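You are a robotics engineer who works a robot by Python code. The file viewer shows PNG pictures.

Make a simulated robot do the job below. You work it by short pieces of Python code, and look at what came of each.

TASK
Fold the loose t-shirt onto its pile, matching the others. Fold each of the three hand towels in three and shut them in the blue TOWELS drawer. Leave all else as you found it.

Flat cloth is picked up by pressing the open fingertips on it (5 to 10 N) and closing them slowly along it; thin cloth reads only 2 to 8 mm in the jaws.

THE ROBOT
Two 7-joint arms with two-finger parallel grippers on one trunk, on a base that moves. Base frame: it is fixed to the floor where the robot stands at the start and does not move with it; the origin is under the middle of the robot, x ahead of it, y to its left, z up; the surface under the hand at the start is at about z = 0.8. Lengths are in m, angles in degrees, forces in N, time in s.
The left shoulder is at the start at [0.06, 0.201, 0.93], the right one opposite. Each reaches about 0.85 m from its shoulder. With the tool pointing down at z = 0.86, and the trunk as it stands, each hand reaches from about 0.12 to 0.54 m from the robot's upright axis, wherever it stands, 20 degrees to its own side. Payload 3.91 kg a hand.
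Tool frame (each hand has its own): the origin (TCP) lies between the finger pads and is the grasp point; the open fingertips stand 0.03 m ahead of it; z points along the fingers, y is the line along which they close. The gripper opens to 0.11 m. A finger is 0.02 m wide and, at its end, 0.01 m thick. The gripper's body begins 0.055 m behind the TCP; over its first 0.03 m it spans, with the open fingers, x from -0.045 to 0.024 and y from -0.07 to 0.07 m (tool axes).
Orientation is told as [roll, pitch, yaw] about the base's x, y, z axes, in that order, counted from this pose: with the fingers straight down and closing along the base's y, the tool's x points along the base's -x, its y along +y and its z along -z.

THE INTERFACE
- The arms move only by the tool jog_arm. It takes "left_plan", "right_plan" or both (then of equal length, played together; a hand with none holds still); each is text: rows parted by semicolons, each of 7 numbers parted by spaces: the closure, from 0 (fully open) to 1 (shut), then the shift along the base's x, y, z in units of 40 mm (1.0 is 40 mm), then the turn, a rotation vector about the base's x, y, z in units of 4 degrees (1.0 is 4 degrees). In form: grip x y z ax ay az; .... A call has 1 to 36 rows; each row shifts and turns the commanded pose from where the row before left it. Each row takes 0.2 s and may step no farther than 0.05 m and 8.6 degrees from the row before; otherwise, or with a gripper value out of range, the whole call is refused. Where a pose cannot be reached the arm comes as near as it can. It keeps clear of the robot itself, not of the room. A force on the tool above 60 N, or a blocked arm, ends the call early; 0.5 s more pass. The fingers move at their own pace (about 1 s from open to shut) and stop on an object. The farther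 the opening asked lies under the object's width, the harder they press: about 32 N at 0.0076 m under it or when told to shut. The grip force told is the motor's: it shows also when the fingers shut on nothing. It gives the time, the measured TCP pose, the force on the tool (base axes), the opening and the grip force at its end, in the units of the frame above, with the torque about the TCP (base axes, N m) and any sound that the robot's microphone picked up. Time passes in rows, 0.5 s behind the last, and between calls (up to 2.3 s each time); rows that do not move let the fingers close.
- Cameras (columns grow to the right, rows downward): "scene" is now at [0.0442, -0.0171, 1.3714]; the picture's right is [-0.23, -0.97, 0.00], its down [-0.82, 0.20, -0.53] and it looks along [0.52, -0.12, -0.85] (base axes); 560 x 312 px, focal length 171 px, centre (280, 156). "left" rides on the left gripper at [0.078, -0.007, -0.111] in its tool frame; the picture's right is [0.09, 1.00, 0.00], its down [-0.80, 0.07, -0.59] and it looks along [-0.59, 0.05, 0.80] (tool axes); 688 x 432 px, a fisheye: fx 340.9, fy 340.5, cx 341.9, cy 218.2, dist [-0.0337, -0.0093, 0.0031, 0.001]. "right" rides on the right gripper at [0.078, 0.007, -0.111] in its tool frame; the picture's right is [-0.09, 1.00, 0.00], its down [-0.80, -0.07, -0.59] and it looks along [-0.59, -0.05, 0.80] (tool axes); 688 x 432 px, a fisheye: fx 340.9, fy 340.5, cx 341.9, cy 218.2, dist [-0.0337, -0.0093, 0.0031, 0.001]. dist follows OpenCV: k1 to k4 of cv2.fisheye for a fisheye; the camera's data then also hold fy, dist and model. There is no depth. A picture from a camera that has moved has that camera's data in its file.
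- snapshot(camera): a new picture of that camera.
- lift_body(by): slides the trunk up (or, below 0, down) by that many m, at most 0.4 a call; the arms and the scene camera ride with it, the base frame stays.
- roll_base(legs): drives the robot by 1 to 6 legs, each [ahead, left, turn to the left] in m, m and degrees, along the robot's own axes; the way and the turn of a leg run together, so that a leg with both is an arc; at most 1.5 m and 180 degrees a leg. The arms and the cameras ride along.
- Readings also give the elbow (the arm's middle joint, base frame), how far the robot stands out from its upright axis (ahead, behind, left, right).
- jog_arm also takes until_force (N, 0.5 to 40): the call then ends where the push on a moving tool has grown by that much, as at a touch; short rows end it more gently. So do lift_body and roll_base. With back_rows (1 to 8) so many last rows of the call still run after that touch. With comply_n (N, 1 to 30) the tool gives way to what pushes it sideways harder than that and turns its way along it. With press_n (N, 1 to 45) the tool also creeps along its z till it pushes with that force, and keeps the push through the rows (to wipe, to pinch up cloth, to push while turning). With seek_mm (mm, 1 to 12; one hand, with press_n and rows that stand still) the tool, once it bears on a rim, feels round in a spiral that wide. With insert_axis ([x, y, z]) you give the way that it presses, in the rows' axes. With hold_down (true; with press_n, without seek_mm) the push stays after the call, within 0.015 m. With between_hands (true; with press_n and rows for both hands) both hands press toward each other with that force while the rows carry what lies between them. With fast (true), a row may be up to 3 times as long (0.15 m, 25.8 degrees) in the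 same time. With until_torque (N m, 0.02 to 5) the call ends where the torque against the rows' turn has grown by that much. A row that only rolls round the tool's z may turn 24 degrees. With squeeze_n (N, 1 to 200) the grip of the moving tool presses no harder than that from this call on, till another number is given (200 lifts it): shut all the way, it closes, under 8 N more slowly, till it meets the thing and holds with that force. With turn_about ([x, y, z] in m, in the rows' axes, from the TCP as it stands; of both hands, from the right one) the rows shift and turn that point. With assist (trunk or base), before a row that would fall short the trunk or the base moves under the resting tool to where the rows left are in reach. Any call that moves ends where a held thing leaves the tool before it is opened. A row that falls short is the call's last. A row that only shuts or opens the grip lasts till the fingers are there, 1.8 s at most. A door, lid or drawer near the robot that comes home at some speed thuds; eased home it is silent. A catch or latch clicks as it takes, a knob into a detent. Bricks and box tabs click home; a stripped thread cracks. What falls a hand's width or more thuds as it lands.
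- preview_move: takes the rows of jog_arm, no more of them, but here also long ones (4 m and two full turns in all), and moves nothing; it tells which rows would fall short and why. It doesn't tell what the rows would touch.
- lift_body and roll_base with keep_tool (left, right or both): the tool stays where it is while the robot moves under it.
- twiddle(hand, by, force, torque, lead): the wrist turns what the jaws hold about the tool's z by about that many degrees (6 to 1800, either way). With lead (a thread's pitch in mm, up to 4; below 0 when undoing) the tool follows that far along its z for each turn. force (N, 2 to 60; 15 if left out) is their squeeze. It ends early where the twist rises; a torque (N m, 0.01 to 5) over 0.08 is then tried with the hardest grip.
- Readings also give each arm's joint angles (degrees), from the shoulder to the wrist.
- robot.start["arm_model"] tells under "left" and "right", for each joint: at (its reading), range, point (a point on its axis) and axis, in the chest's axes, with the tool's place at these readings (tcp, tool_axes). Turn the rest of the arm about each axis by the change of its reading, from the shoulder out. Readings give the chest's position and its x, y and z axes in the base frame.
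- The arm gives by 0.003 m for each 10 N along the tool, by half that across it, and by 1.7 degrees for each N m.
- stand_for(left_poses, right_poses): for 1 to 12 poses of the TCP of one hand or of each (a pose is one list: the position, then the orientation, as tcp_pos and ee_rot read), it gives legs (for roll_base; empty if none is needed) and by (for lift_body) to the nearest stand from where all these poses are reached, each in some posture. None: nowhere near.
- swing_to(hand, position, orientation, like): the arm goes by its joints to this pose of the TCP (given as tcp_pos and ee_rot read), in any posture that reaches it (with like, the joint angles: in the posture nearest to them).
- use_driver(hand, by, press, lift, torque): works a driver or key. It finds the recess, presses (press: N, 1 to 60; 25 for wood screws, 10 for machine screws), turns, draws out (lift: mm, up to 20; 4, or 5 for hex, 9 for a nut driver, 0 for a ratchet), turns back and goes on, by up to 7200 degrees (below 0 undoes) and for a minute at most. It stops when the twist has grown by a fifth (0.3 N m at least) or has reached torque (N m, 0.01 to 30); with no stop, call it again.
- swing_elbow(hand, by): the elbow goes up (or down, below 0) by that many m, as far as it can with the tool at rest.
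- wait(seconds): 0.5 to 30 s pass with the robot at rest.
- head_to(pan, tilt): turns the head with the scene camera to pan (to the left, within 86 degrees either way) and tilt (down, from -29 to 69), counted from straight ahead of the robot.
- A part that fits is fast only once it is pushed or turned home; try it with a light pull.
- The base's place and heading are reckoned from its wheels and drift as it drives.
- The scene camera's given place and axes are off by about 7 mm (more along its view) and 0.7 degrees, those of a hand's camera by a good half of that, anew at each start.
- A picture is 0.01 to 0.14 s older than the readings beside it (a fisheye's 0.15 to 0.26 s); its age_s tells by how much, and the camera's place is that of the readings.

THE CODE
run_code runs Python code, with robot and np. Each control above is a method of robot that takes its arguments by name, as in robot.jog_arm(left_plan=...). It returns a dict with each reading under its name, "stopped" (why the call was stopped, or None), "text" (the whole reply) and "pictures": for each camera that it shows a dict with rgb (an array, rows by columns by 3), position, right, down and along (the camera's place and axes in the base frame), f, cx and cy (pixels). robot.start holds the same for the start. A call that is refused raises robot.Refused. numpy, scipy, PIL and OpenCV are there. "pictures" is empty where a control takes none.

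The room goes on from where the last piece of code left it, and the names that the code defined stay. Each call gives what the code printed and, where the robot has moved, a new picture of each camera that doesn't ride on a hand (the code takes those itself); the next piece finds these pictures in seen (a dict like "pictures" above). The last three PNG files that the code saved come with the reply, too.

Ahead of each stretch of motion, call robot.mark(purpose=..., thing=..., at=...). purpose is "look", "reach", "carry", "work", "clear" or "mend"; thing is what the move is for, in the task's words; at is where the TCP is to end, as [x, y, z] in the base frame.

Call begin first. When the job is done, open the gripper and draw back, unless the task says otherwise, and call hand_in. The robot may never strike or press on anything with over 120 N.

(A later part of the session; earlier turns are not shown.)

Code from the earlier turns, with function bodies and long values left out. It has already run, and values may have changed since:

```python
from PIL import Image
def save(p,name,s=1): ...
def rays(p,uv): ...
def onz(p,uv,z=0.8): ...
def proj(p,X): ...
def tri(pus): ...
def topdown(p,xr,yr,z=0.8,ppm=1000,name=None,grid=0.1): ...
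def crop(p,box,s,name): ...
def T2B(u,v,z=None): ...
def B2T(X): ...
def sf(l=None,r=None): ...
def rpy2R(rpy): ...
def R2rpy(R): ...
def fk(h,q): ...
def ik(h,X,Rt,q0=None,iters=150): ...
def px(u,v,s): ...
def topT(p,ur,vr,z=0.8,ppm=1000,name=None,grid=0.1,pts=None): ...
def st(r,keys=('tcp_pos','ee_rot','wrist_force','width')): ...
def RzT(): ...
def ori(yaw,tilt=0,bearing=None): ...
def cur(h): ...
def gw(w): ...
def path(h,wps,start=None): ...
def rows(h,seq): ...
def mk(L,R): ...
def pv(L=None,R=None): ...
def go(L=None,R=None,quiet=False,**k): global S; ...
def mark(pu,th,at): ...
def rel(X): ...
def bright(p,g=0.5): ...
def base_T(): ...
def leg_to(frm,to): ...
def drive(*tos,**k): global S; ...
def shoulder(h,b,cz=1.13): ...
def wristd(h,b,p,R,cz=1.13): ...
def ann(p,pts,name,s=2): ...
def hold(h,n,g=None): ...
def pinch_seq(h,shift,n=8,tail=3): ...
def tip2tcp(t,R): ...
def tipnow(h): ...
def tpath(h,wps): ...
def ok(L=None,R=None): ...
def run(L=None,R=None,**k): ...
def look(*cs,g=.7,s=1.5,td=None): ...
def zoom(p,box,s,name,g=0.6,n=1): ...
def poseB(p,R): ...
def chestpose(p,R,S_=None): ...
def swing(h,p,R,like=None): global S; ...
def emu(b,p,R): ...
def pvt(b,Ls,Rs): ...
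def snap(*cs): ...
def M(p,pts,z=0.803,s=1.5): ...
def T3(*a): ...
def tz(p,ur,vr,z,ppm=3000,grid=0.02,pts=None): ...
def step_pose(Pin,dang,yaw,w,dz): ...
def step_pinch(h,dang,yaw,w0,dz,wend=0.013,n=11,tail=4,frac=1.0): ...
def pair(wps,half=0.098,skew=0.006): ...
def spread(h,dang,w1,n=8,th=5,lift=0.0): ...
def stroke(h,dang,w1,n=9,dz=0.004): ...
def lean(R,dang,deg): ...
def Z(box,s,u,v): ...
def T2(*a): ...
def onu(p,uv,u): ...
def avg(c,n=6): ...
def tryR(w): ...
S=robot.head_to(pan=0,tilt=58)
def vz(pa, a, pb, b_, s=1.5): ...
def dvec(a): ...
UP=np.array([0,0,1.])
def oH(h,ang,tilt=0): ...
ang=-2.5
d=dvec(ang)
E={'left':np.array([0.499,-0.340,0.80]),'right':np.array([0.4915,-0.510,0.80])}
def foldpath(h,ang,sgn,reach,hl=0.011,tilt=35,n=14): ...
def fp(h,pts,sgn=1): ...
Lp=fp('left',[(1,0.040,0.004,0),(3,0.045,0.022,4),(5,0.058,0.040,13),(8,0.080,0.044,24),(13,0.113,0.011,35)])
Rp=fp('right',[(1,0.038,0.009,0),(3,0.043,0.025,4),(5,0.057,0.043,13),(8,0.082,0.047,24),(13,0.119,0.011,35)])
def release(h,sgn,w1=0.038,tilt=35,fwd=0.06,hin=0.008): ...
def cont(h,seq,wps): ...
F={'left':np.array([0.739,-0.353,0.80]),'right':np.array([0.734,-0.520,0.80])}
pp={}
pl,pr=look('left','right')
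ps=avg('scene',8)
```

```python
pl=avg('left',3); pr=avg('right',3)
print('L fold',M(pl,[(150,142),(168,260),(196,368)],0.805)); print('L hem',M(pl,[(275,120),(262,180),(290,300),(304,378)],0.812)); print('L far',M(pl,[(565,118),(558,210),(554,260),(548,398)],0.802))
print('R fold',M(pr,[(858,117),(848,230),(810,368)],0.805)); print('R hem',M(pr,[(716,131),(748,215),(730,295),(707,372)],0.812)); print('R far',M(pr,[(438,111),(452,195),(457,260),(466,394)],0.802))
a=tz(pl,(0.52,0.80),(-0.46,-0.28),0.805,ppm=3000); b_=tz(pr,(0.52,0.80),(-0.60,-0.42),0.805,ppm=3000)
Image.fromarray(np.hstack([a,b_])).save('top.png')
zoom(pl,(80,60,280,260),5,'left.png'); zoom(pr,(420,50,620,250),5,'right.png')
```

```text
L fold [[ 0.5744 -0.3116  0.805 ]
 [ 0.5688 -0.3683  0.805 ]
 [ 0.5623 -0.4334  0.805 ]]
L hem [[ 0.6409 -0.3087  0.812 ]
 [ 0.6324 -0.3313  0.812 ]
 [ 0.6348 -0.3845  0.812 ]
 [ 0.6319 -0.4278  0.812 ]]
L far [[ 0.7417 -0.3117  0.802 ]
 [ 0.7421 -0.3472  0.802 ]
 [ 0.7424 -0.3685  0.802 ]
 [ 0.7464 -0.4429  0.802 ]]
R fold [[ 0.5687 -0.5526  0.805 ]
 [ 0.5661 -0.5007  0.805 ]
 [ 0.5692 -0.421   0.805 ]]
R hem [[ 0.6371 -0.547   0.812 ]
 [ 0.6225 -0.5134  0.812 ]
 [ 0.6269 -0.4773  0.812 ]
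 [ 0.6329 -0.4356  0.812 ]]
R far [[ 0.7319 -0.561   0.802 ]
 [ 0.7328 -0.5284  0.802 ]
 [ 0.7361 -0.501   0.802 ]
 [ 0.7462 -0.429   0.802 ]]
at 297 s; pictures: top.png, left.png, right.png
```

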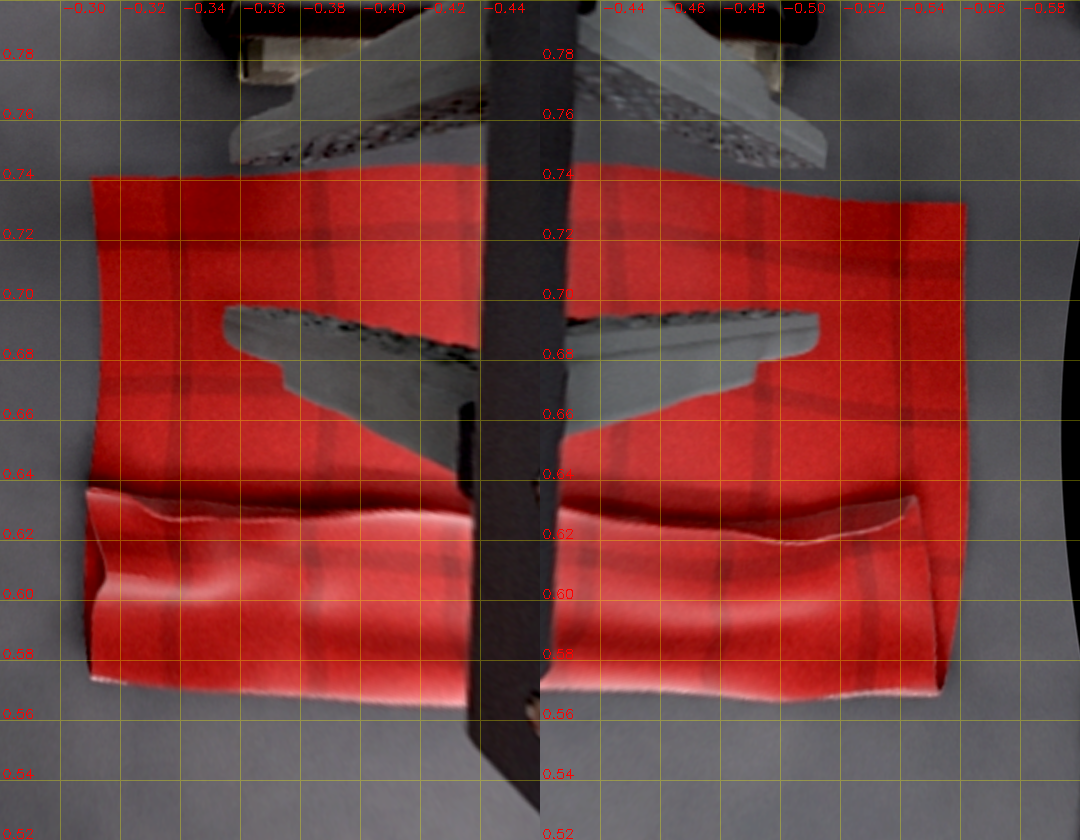

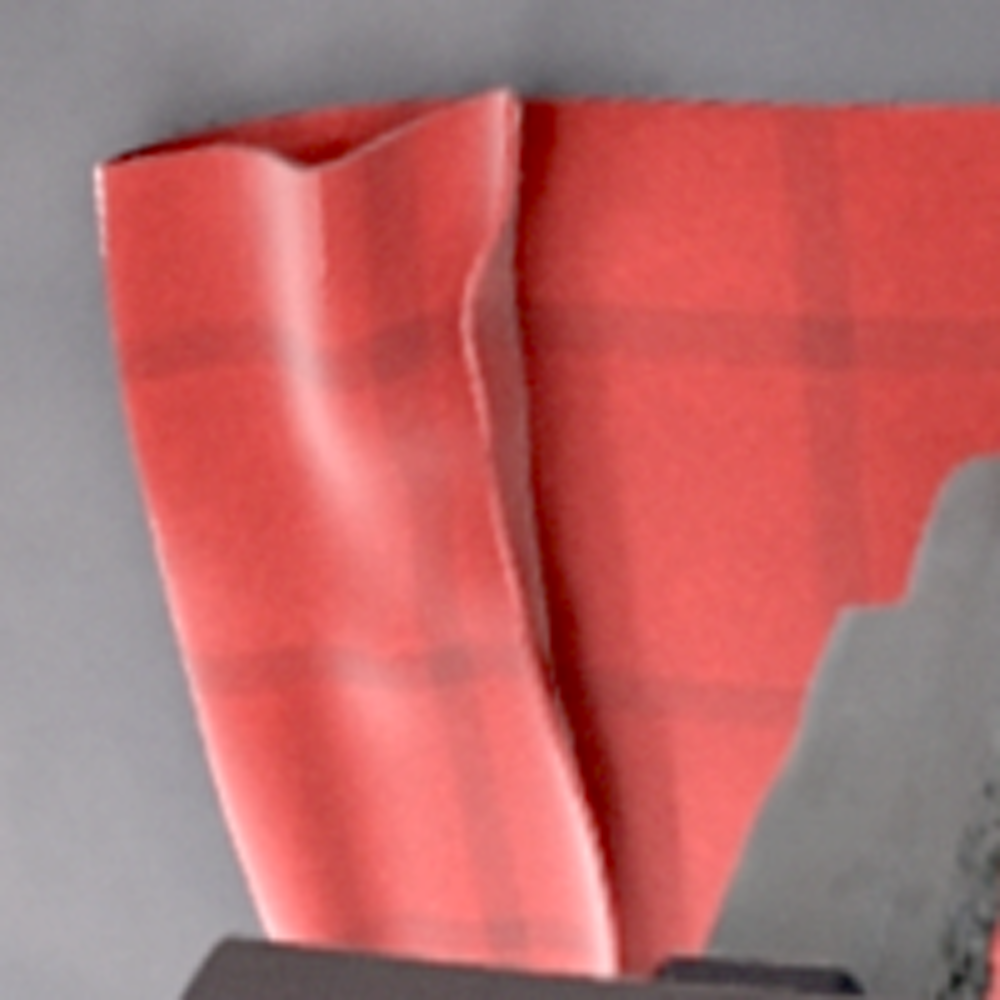

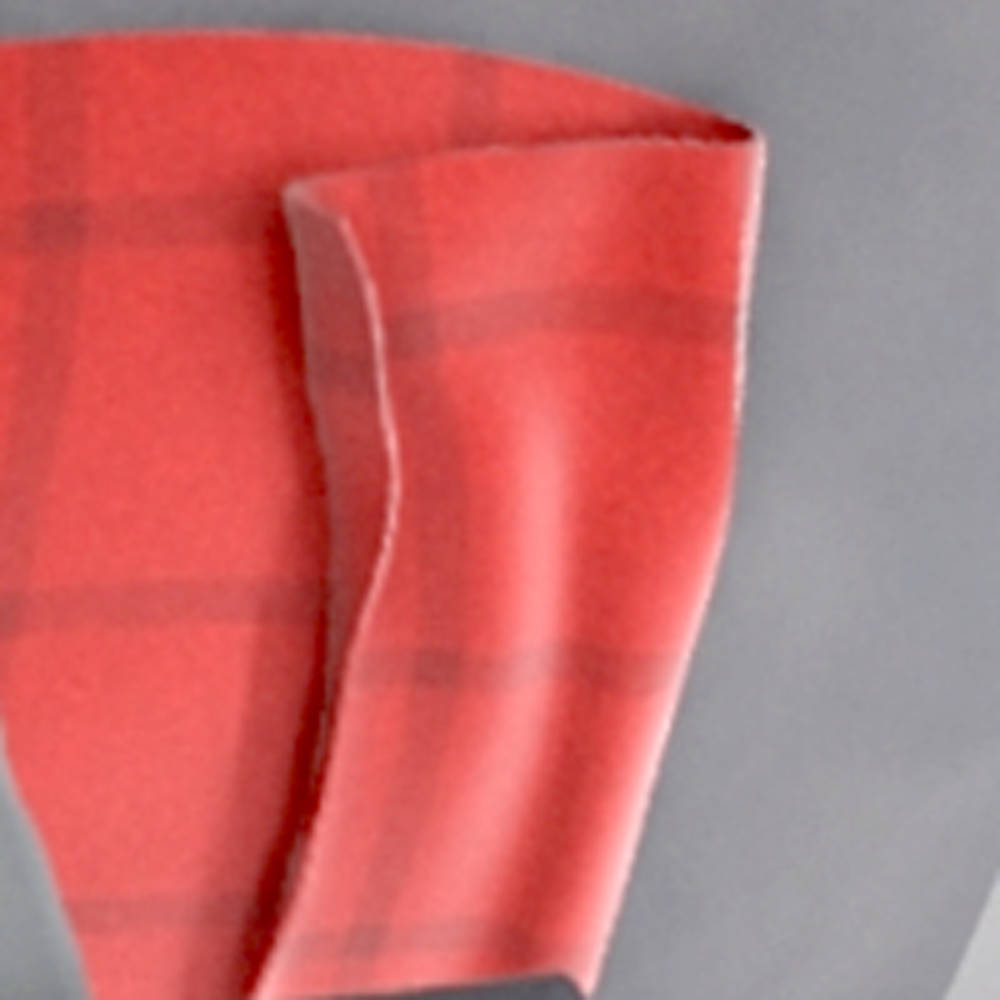

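```python
F={'left':np.array([0.7422,-0.353,0.80]),'right':np.array([0.7335,-0.519,0.80])}
pp={}
for h,vs in (('left',-0.352),('right',-0.505)):
    end=F[h]-d*(0.019-0.003)
    pp[h]=tpath(h,[(4,(0.615,vs,0.832),None,None),(7,(0.592,vs,0.809),None,None),(9,(0.612,vs,0.8062),None,None),(14,(0.675,(vs+end[1])/2,0.8055),None,None),(17,end+UP*0.007,None,None)])
mark('work','red hand towel',pp['right'][-1][0])
run(pp['left'],pp['right'])
pl=avg('left',3); pr=avg('right',3)
save(bright(pl,.7),'left.png',1.5); save(bright(pr,.7),'right.png',1.5)
ps=avg('scene',8); zoom(ps,(240,130,320,190),12,'scene.png')
```

```text
t 301.1 stopped None base [0.0453, -0.4676, -13.0] T [ 0.1357 -0.4498] chest z 1.1293
  left T [ 0.7251 -0.352   0.8364] rpyT [  0.    0.2 -92.4] F [-0.7, 0.6, -0.2] w 0.0376 gf 0.1 q [2.1, 70.2, 14.1, 68.0, -44.0, 52.6, -57.0]
  right T [ 0.7177 -0.5189  0.8365] rpyT [ 0.  -0.1 87.4] F [0.1, 0.4, 0.7] w 0.038 gf 0.1 q [-17.1, 73.7, -9.8, 64.0, -13.4, 48.1, -66.0]
  >> ["left joints allow a turn about the tool's z of: [120.0, -280.0]", "right joints allow a turn about the tool's z of: [270.0, -120.0]"]
at 301 s; pictures: scene, left.png, right.png, scene.png
```

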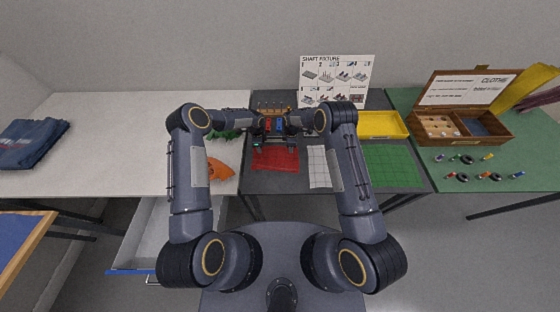

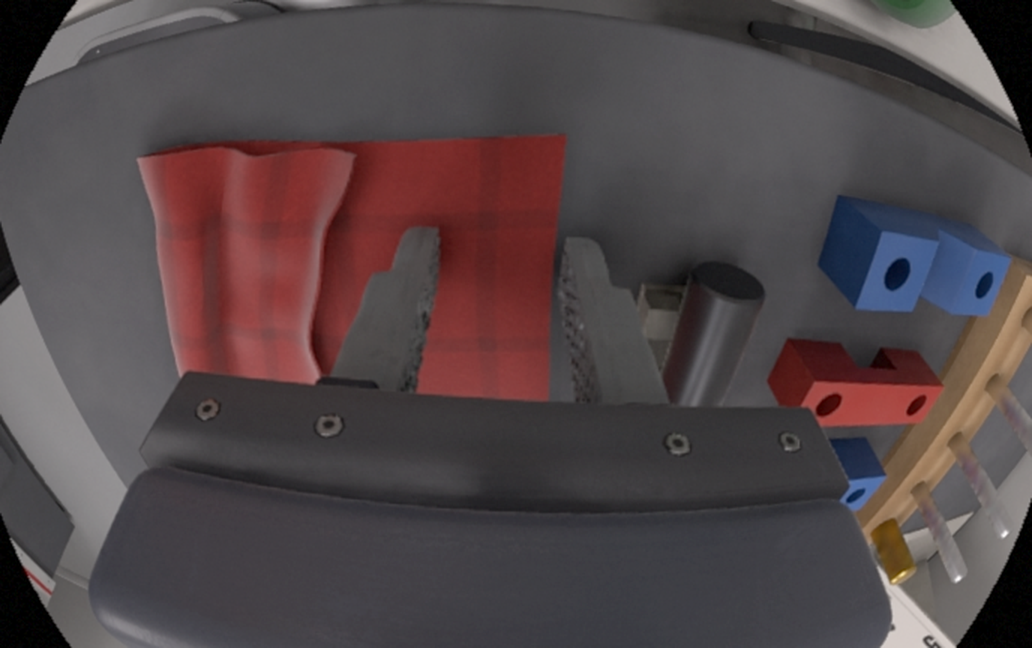

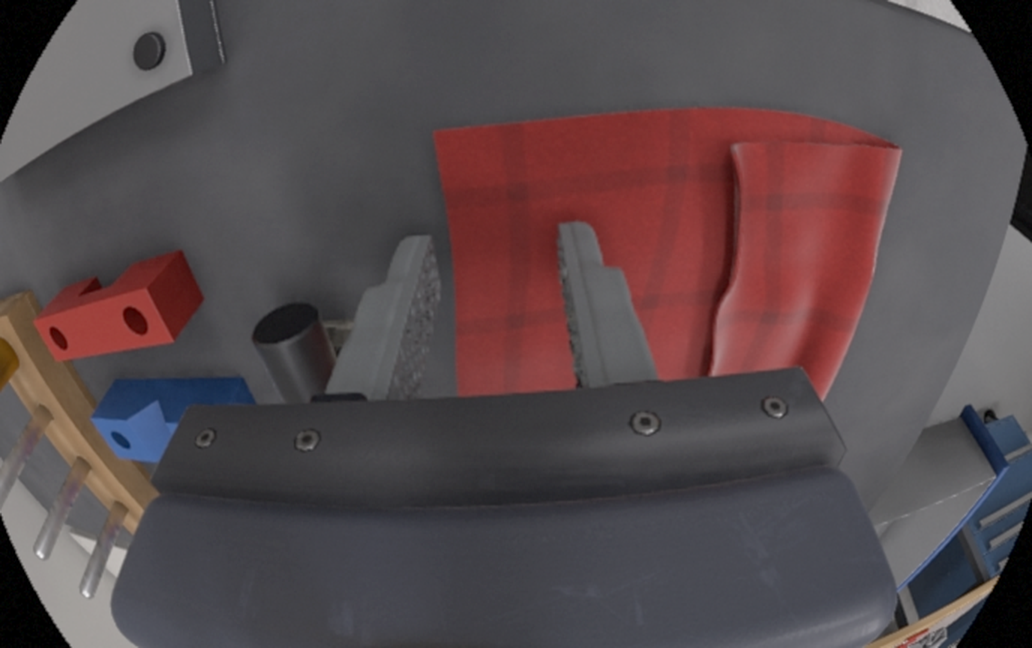

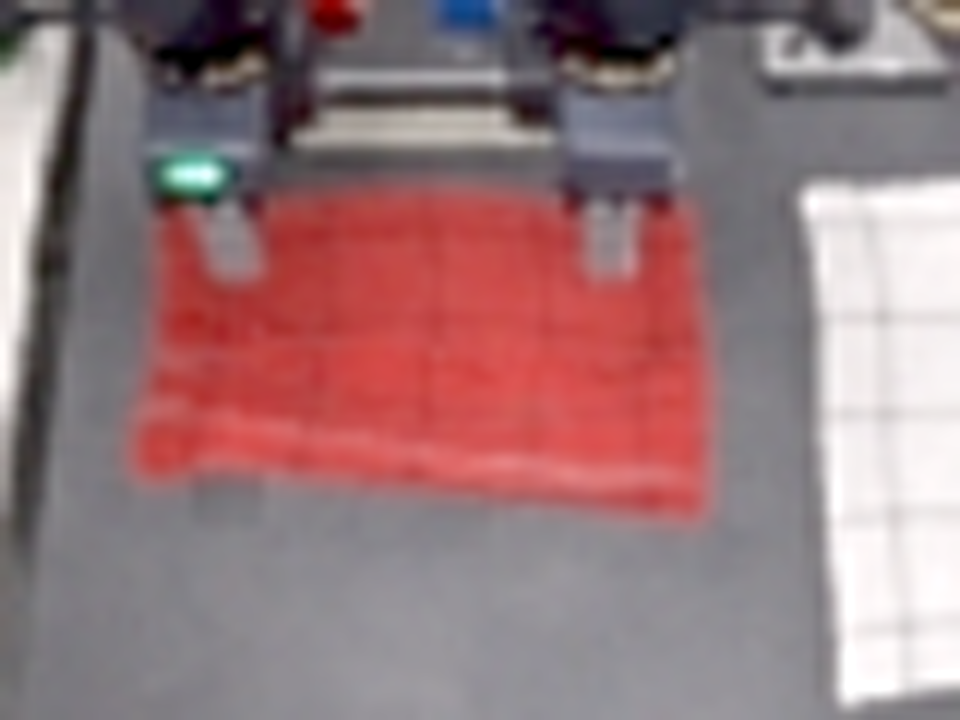

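```python
print('L fold',M(pl,[(138,159),(157,225),(165,300),(178,372)],0.806)); print('L hem',M(pl,[(356,156),(326,235),(316,310),(322,378)],0.808)); print('L far',M(pl,[(567,136),(558,220),(553,280),(548,398)],0.802))
print('R fold',M(pr,[(901,149),(876,255),(850,340),(824,396)],0.806)); print('R hem',M(pr,[(731,145),(738,220),(716,315),(711,372)],0.808)); print('R far',M(pr,[(434,131),(447,205),(454,260),(457,394)],0.802))
a=tz(pl,(0.52,0.80),(-0.46,-0.28),0.806,ppm=3000); b_=tz(pr,(0.52,0.80),(-0.60,-0.42),0.806,ppm=3000)
Image.fromarray(np.hstack([a,b_])).save('top.png')
zoom(pl,(70,70,270,270),5,'left.png'); zoom(pr,(430,70,630,270),5,'right.png')
```

```text
L fold [[ 0.5965 -0.3105  0.806 ]
 [ 0.5987 -0.3371  0.806 ]
 [ 0.5907 -0.3704  0.806 ]
 [ 0.5816 -0.4094  0.806 ]]
L hem [[ 0.6826 -0.3165  0.808 ]
 [ 0.67   -0.3426  0.808 ]
 [ 0.6616 -0.3718  0.808 ]
 [ 0.6576 -0.4041  0.808 ]]
L far [[ 0.7437 -0.311   0.802 ]
 [ 0.7433 -0.3385  0.802 ]
 [ 0.7436 -0.3605  0.802 ]
 [ 0.7466 -0.415   0.802 ]]
R fold [[ 0.5702 -0.5503  0.806 ]
 [ 0.5736 -0.5062  0.806 ]
 [ 0.5754 -0.4645  0.806 ]
 [ 0.5799 -0.432   0.806 ]]
R hem [[ 0.6435 -0.5505  0.808 ]
 [ 0.6397 -0.5249  0.808 ]
 [ 0.6444 -0.4877  0.808 ]
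 [ 0.6432 -0.4601  0.808 ]]
R far [[ 0.7309 -0.5615  0.802 ]
 [ 0.7315 -0.5371  0.802 ]
 [ 0.7331 -0.5174  0.802 ]
 [ 0.7441 -0.4577  0.802 ]]
at 301 s; pictures: top.png, left.png, right.png
```

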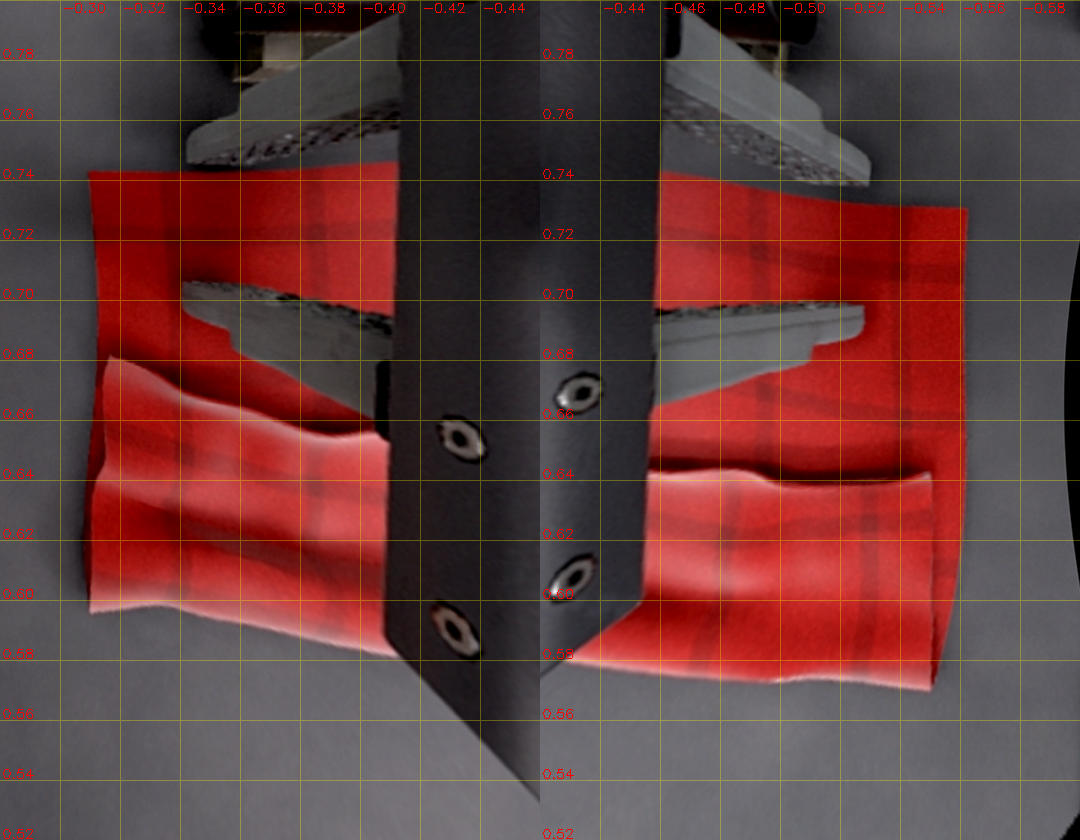

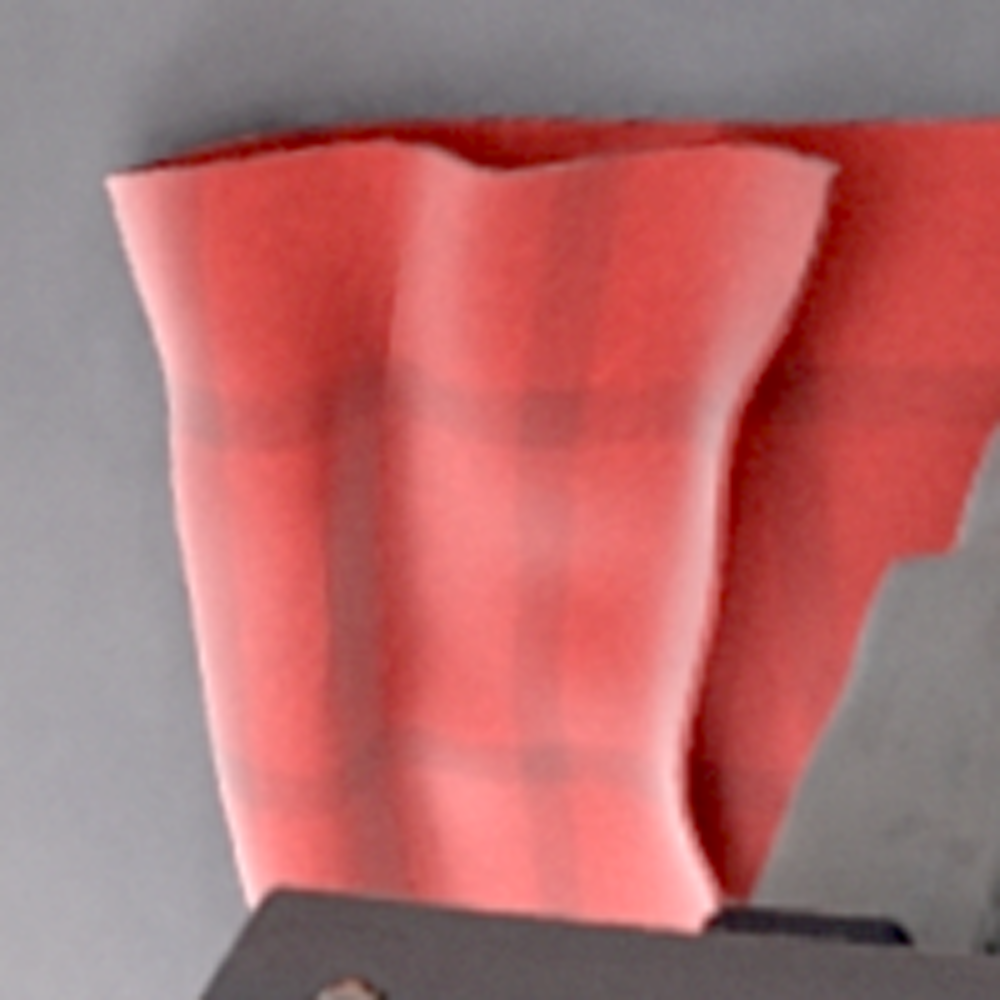

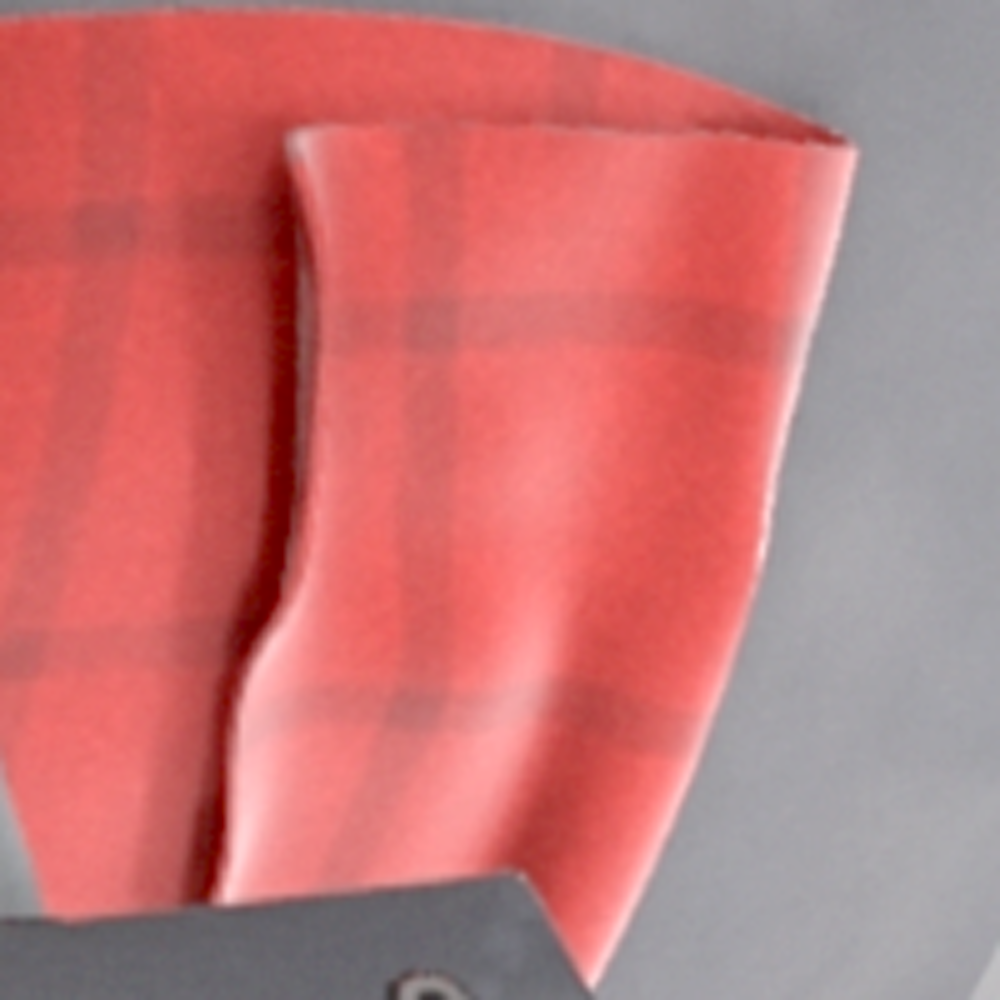

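```python
Lp=tpath('left',[(2,(0.712,-0.350,0.826),None,None),(5,(0.657,-0.340,0.822),None,None),(7,(0.651,-0.339,0.8052),None,None),(12,(0.616,-0.337,0.8048),None,None)])
mark('mend','red hand towel',Lp[-1][0])
run(Lp,None)
pl=avg('left',3)
save(bright(pl,.7),'left.png',1.5)
ps=avg('scene',8); zoom(ps,(240,130,320,190),12,'scene.png')
a=tz(pl,(0.52,0.80),(-0.46,-0.28),0.806,ppm=3000); Image.fromarray(a).save('top.png')
```

```text
t 303.9 stopped None base [0.0453, -0.4676, -13.0] T [ 0.1357 -0.4498] chest z 1.129
  left T [ 0.6158 -0.3372  0.8354] rpyT [  0.1   0.2 -92.4] F [-0.1, 0.2, 0.2] w 0.0376 gf 0.0 q [1.0, 59.0, 8.9, 97.1, -51.1, 37.0, -41.9]
  right T [ 0.7181 -0.5187  0.8367] rpyT [ 0.  -0.1 87.4] F [0.2, 0.4, 0.5] w 0.038 gf 0.0 q [-17.1, 73.7, -9.8, 63.9, -13.4, 48.1, -65.9]
  >> ["left joints allow a turn about the tool's z of: [140.0, -300.0]"]
at 304 s; pictures: scene, left.png, scene.png, top.png
```

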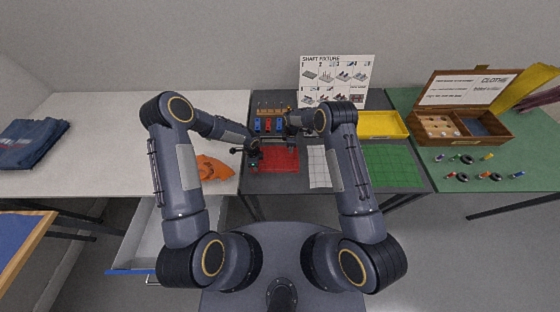

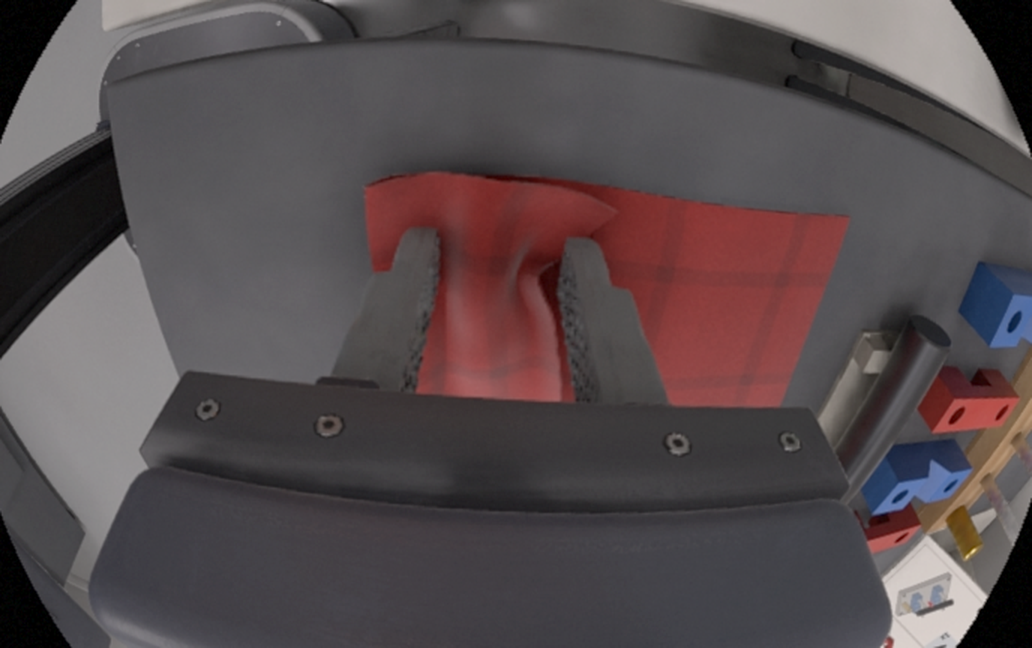

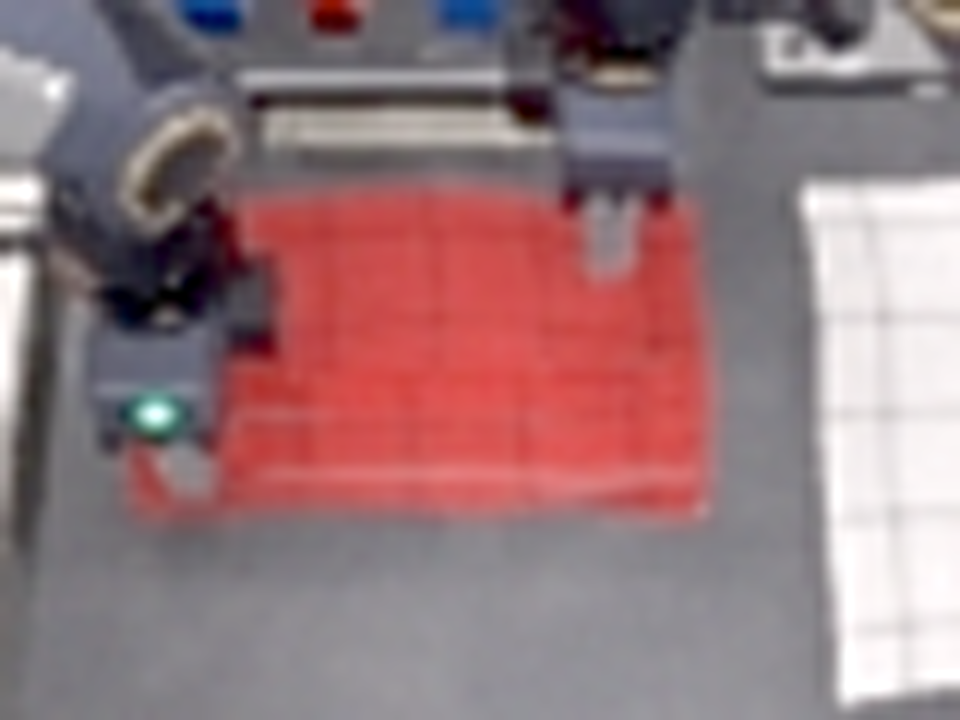

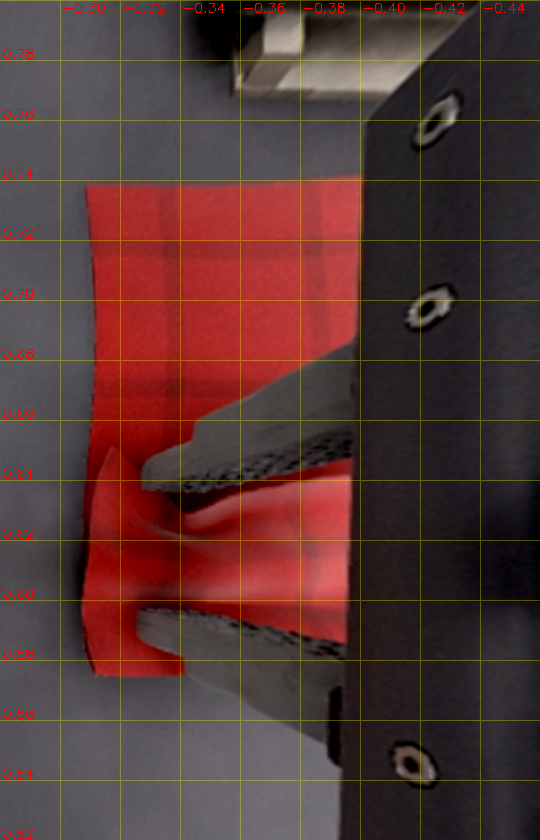

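```python
F={'left':np.array([0.7428,-0.353,0.80]),'right':np.array([0.733,-0.519,0.80])}
t0=tipnow('left'); endL=F['left']-d*0.016; endR=F['right']-d*0.016
Lp=tpath('left',[(2,t0+UP*0.02,None,None),(6,(0.705,-0.350,0.826),None,None),(9,endL+UP*0.007,None,None)])
Rp=tpath('right',[(9,endR+UP*0.006,None,None)])
mark('reach','red hand towel',Lp[-1][0])
run(Lp,Rp,quiet=True)
go(hold('left',6),hold('right',6),press_n=8)
pl,pr=look('left','right')
```

```text
t 307.4 stopped None base [0.0453, -0.4676, -13.0] T [ 0.1357 -0.4498] chest z 1.1291
  left T [ 0.7274 -0.3521  0.8309] rpyT [ -0.2   0.2 -92.6] F [-1.3, 0.8, 8.9] w 0.038 gf 0.5 q [2.3, 71.5, 14.2, 66.4, -44.0, 53.0, -57.6]
  right T [ 0.7176 -0.5183  0.8307] rpyT [ 0.1 -0.1 87.4] F [-0.6, -0.9, 9.1] w 0.038 gf 0.5 q [-16.9, 74.7, -9.7, 63.2, -13.5, 48.0, -65.9]
  >> ["left joints allow a turn about the tool's z of: [120.0, -280.0]", "right joints allow a turn about the tool's z of: [270.0, -120.0]"]
at 307 s; pictures: scene, left.png, right.png
```

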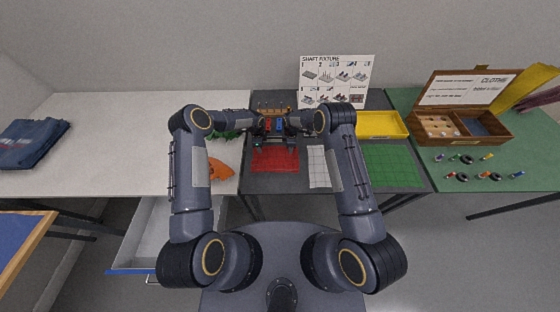

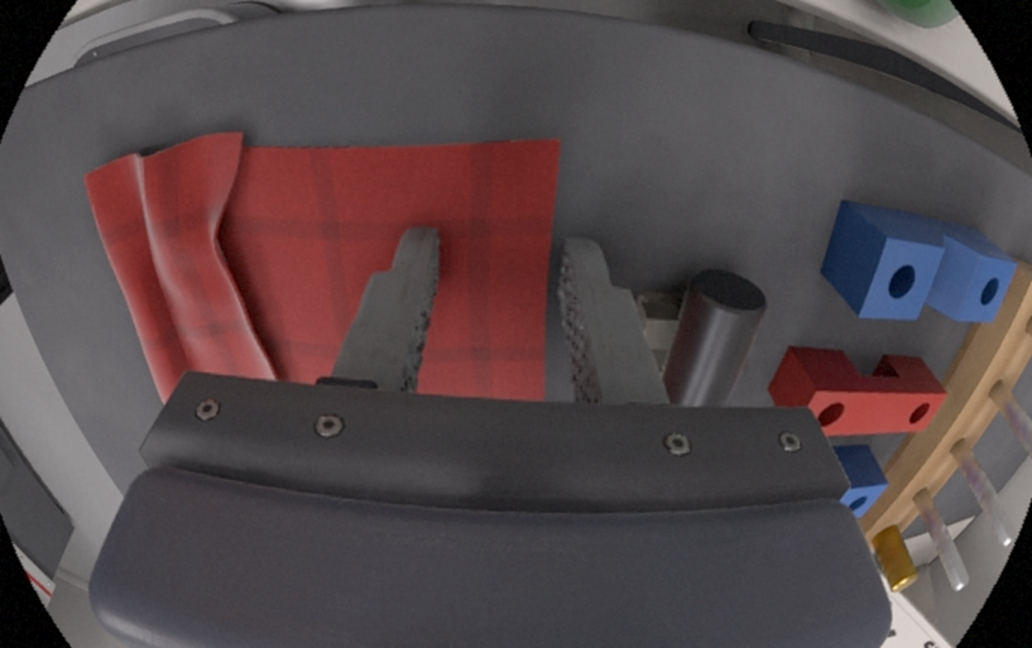

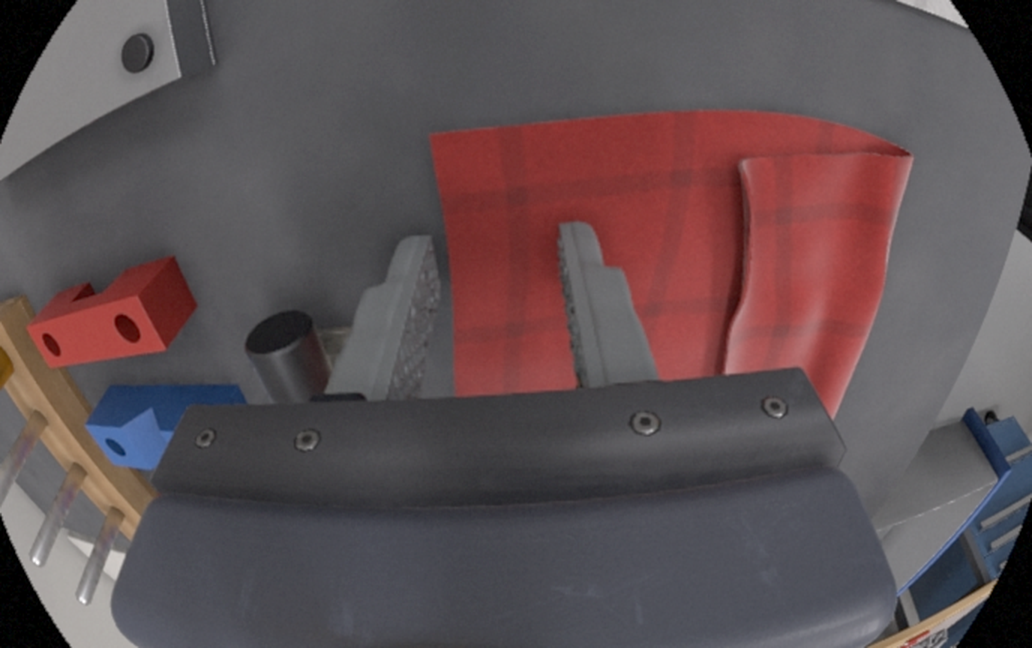

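```python
print('L fold',M(pl,[(86,178),(120,290),(162,398)],0.805),'hem',M(pl,[(243,133),(218,240),(275,376)],0.81))
mark('work','red hand towel',cur('right')[0]-d*0.013)
go(pinch_seq('left',-d*0.013,n=9),pinch_seq('right',-d*0.013,n=9),press_n=8)
print(tipnow('left'),tipnow('right'))
pl,pr=look('left','right')
```

```text
L fold [[ 0.5706 -0.3126  0.805 ]
 [ 0.5713 -0.363   0.805 ]
 [ 0.5687 -0.4237  0.805 ]] hem [[ 0.652  -0.3048  0.81  ]
 [ 0.6351 -0.3399  0.81  ]
 [ 0.6433 -0.3981  0.81  ]]
t 310.2 stopped None base [0.0454, -0.4676, -13.0] T [ 0.1358 -0.4498] chest z 1.129
  left T [ 0.7176 -0.3519  0.8311] rpyT [  0.8   0.2 -92.6] F [3.6, -0.8, 6.6] w 0.0032 gf 4.9 q [2.1, 69.6, 13.4, 70.8, -45.0, 49.9, -55.5]
  right T [ 0.7073 -0.5178  0.8309] rpyT [-0.8 -0.2 87.6] F [4.6, 0.4, 7.2] w 0.0036 gf 4.1 q [-17.8, 72.9, -10.1, 67.9, -14.0, 44.4, -64.8]
  >> ["left joints allow a turn about the tool's z of: [120.0, -280.0]", "right joints allow a turn about the tool's z of: [280.0, -130.0]"]
[ 0.7181 -0.3518  0.8011] [ 0.7077 -0.5177  0.8009]
at 310 s; pictures: scene, left.png, right.png
```

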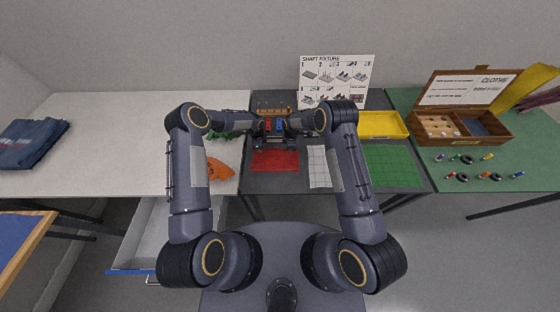

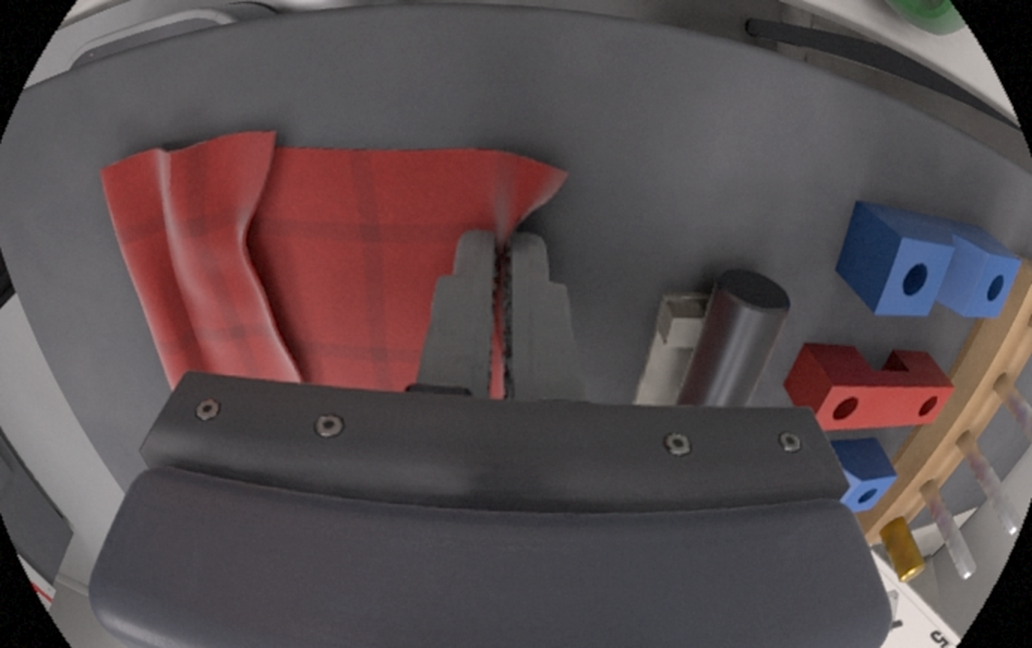

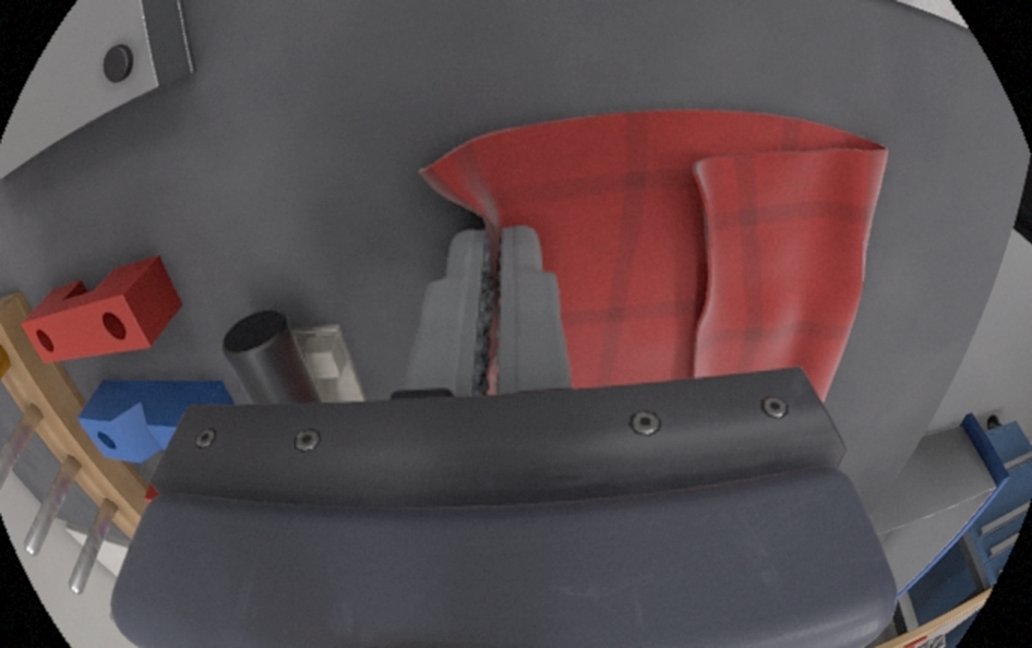

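```python
print(M(pl,[(102,171)],0.805),M(pr,[(887,149)],0.805))
E={'left':np.array([0.743,-0.3529,0.80]),'right':np.array([0.733,-0.5188,0.80])}
Lp=fp('left',[(1,0.025,0.003,0),(2,0.026,0.008,0),(4,0.034,0.027,5),(6,0.052,0.050,15),(9,0.090,0.057,28),(14,0.133,0.016,40)],-1)
Rp=fp('right',[(1,0.025,0.003,0),(2,0.026,0.008,0),(4,0.034,0.026,5),(6,0.051,0.046,15),(9,0.083,0.051,28),(14,0.119,0.016,40)],-1)
mark('work','red hand towel',Rp[-1][0])
run(Lp,Rp)
print(tipnow('left'),tipnow('right'))
pl,pr=look('left','right')
ps=avg('scene',8); zoom(ps,(240,130,320,190),12,'scene.png')
```

```text
[[ 0.5746 -0.3101  0.805 ]] [[ 0.5738 -0.551   0.805 ]]
t 315.1 stopped None base [0.0453, -0.4676, -13.0] T [ 0.1357 -0.4498] chest z 1.1288
  left T [ 0.587  -0.3464  0.8363] rpyT [ 39.5  -0.2 -92.4] F [-0.1, 0.3, -0.6] w 0.0029 gf 4.0 q [-15.8, 63.2, -8.8, 124.8, 22.6, -46.6, -104.7]
  right T [ 0.5912 -0.5128  0.8365] rpyT [-39.4   0.   87.4] F [0.0, 0.3, 1.1] w 0.0023 gf 32.3 q [-62.5, 84.2, -44.1, 117.8, -0.9, -26.7, -36.0]
  >> ["left joints allow a turn about the tool's z of: [10.0, -360.0]", "right joints allow a turn about the tool's z of: [360.0, -10.0]"]
[ 0.606  -0.3473  0.8132] [ 0.6102 -0.5137  0.8133]
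at 315 s; pictures: scene, left.png, right.png, scene.png
```

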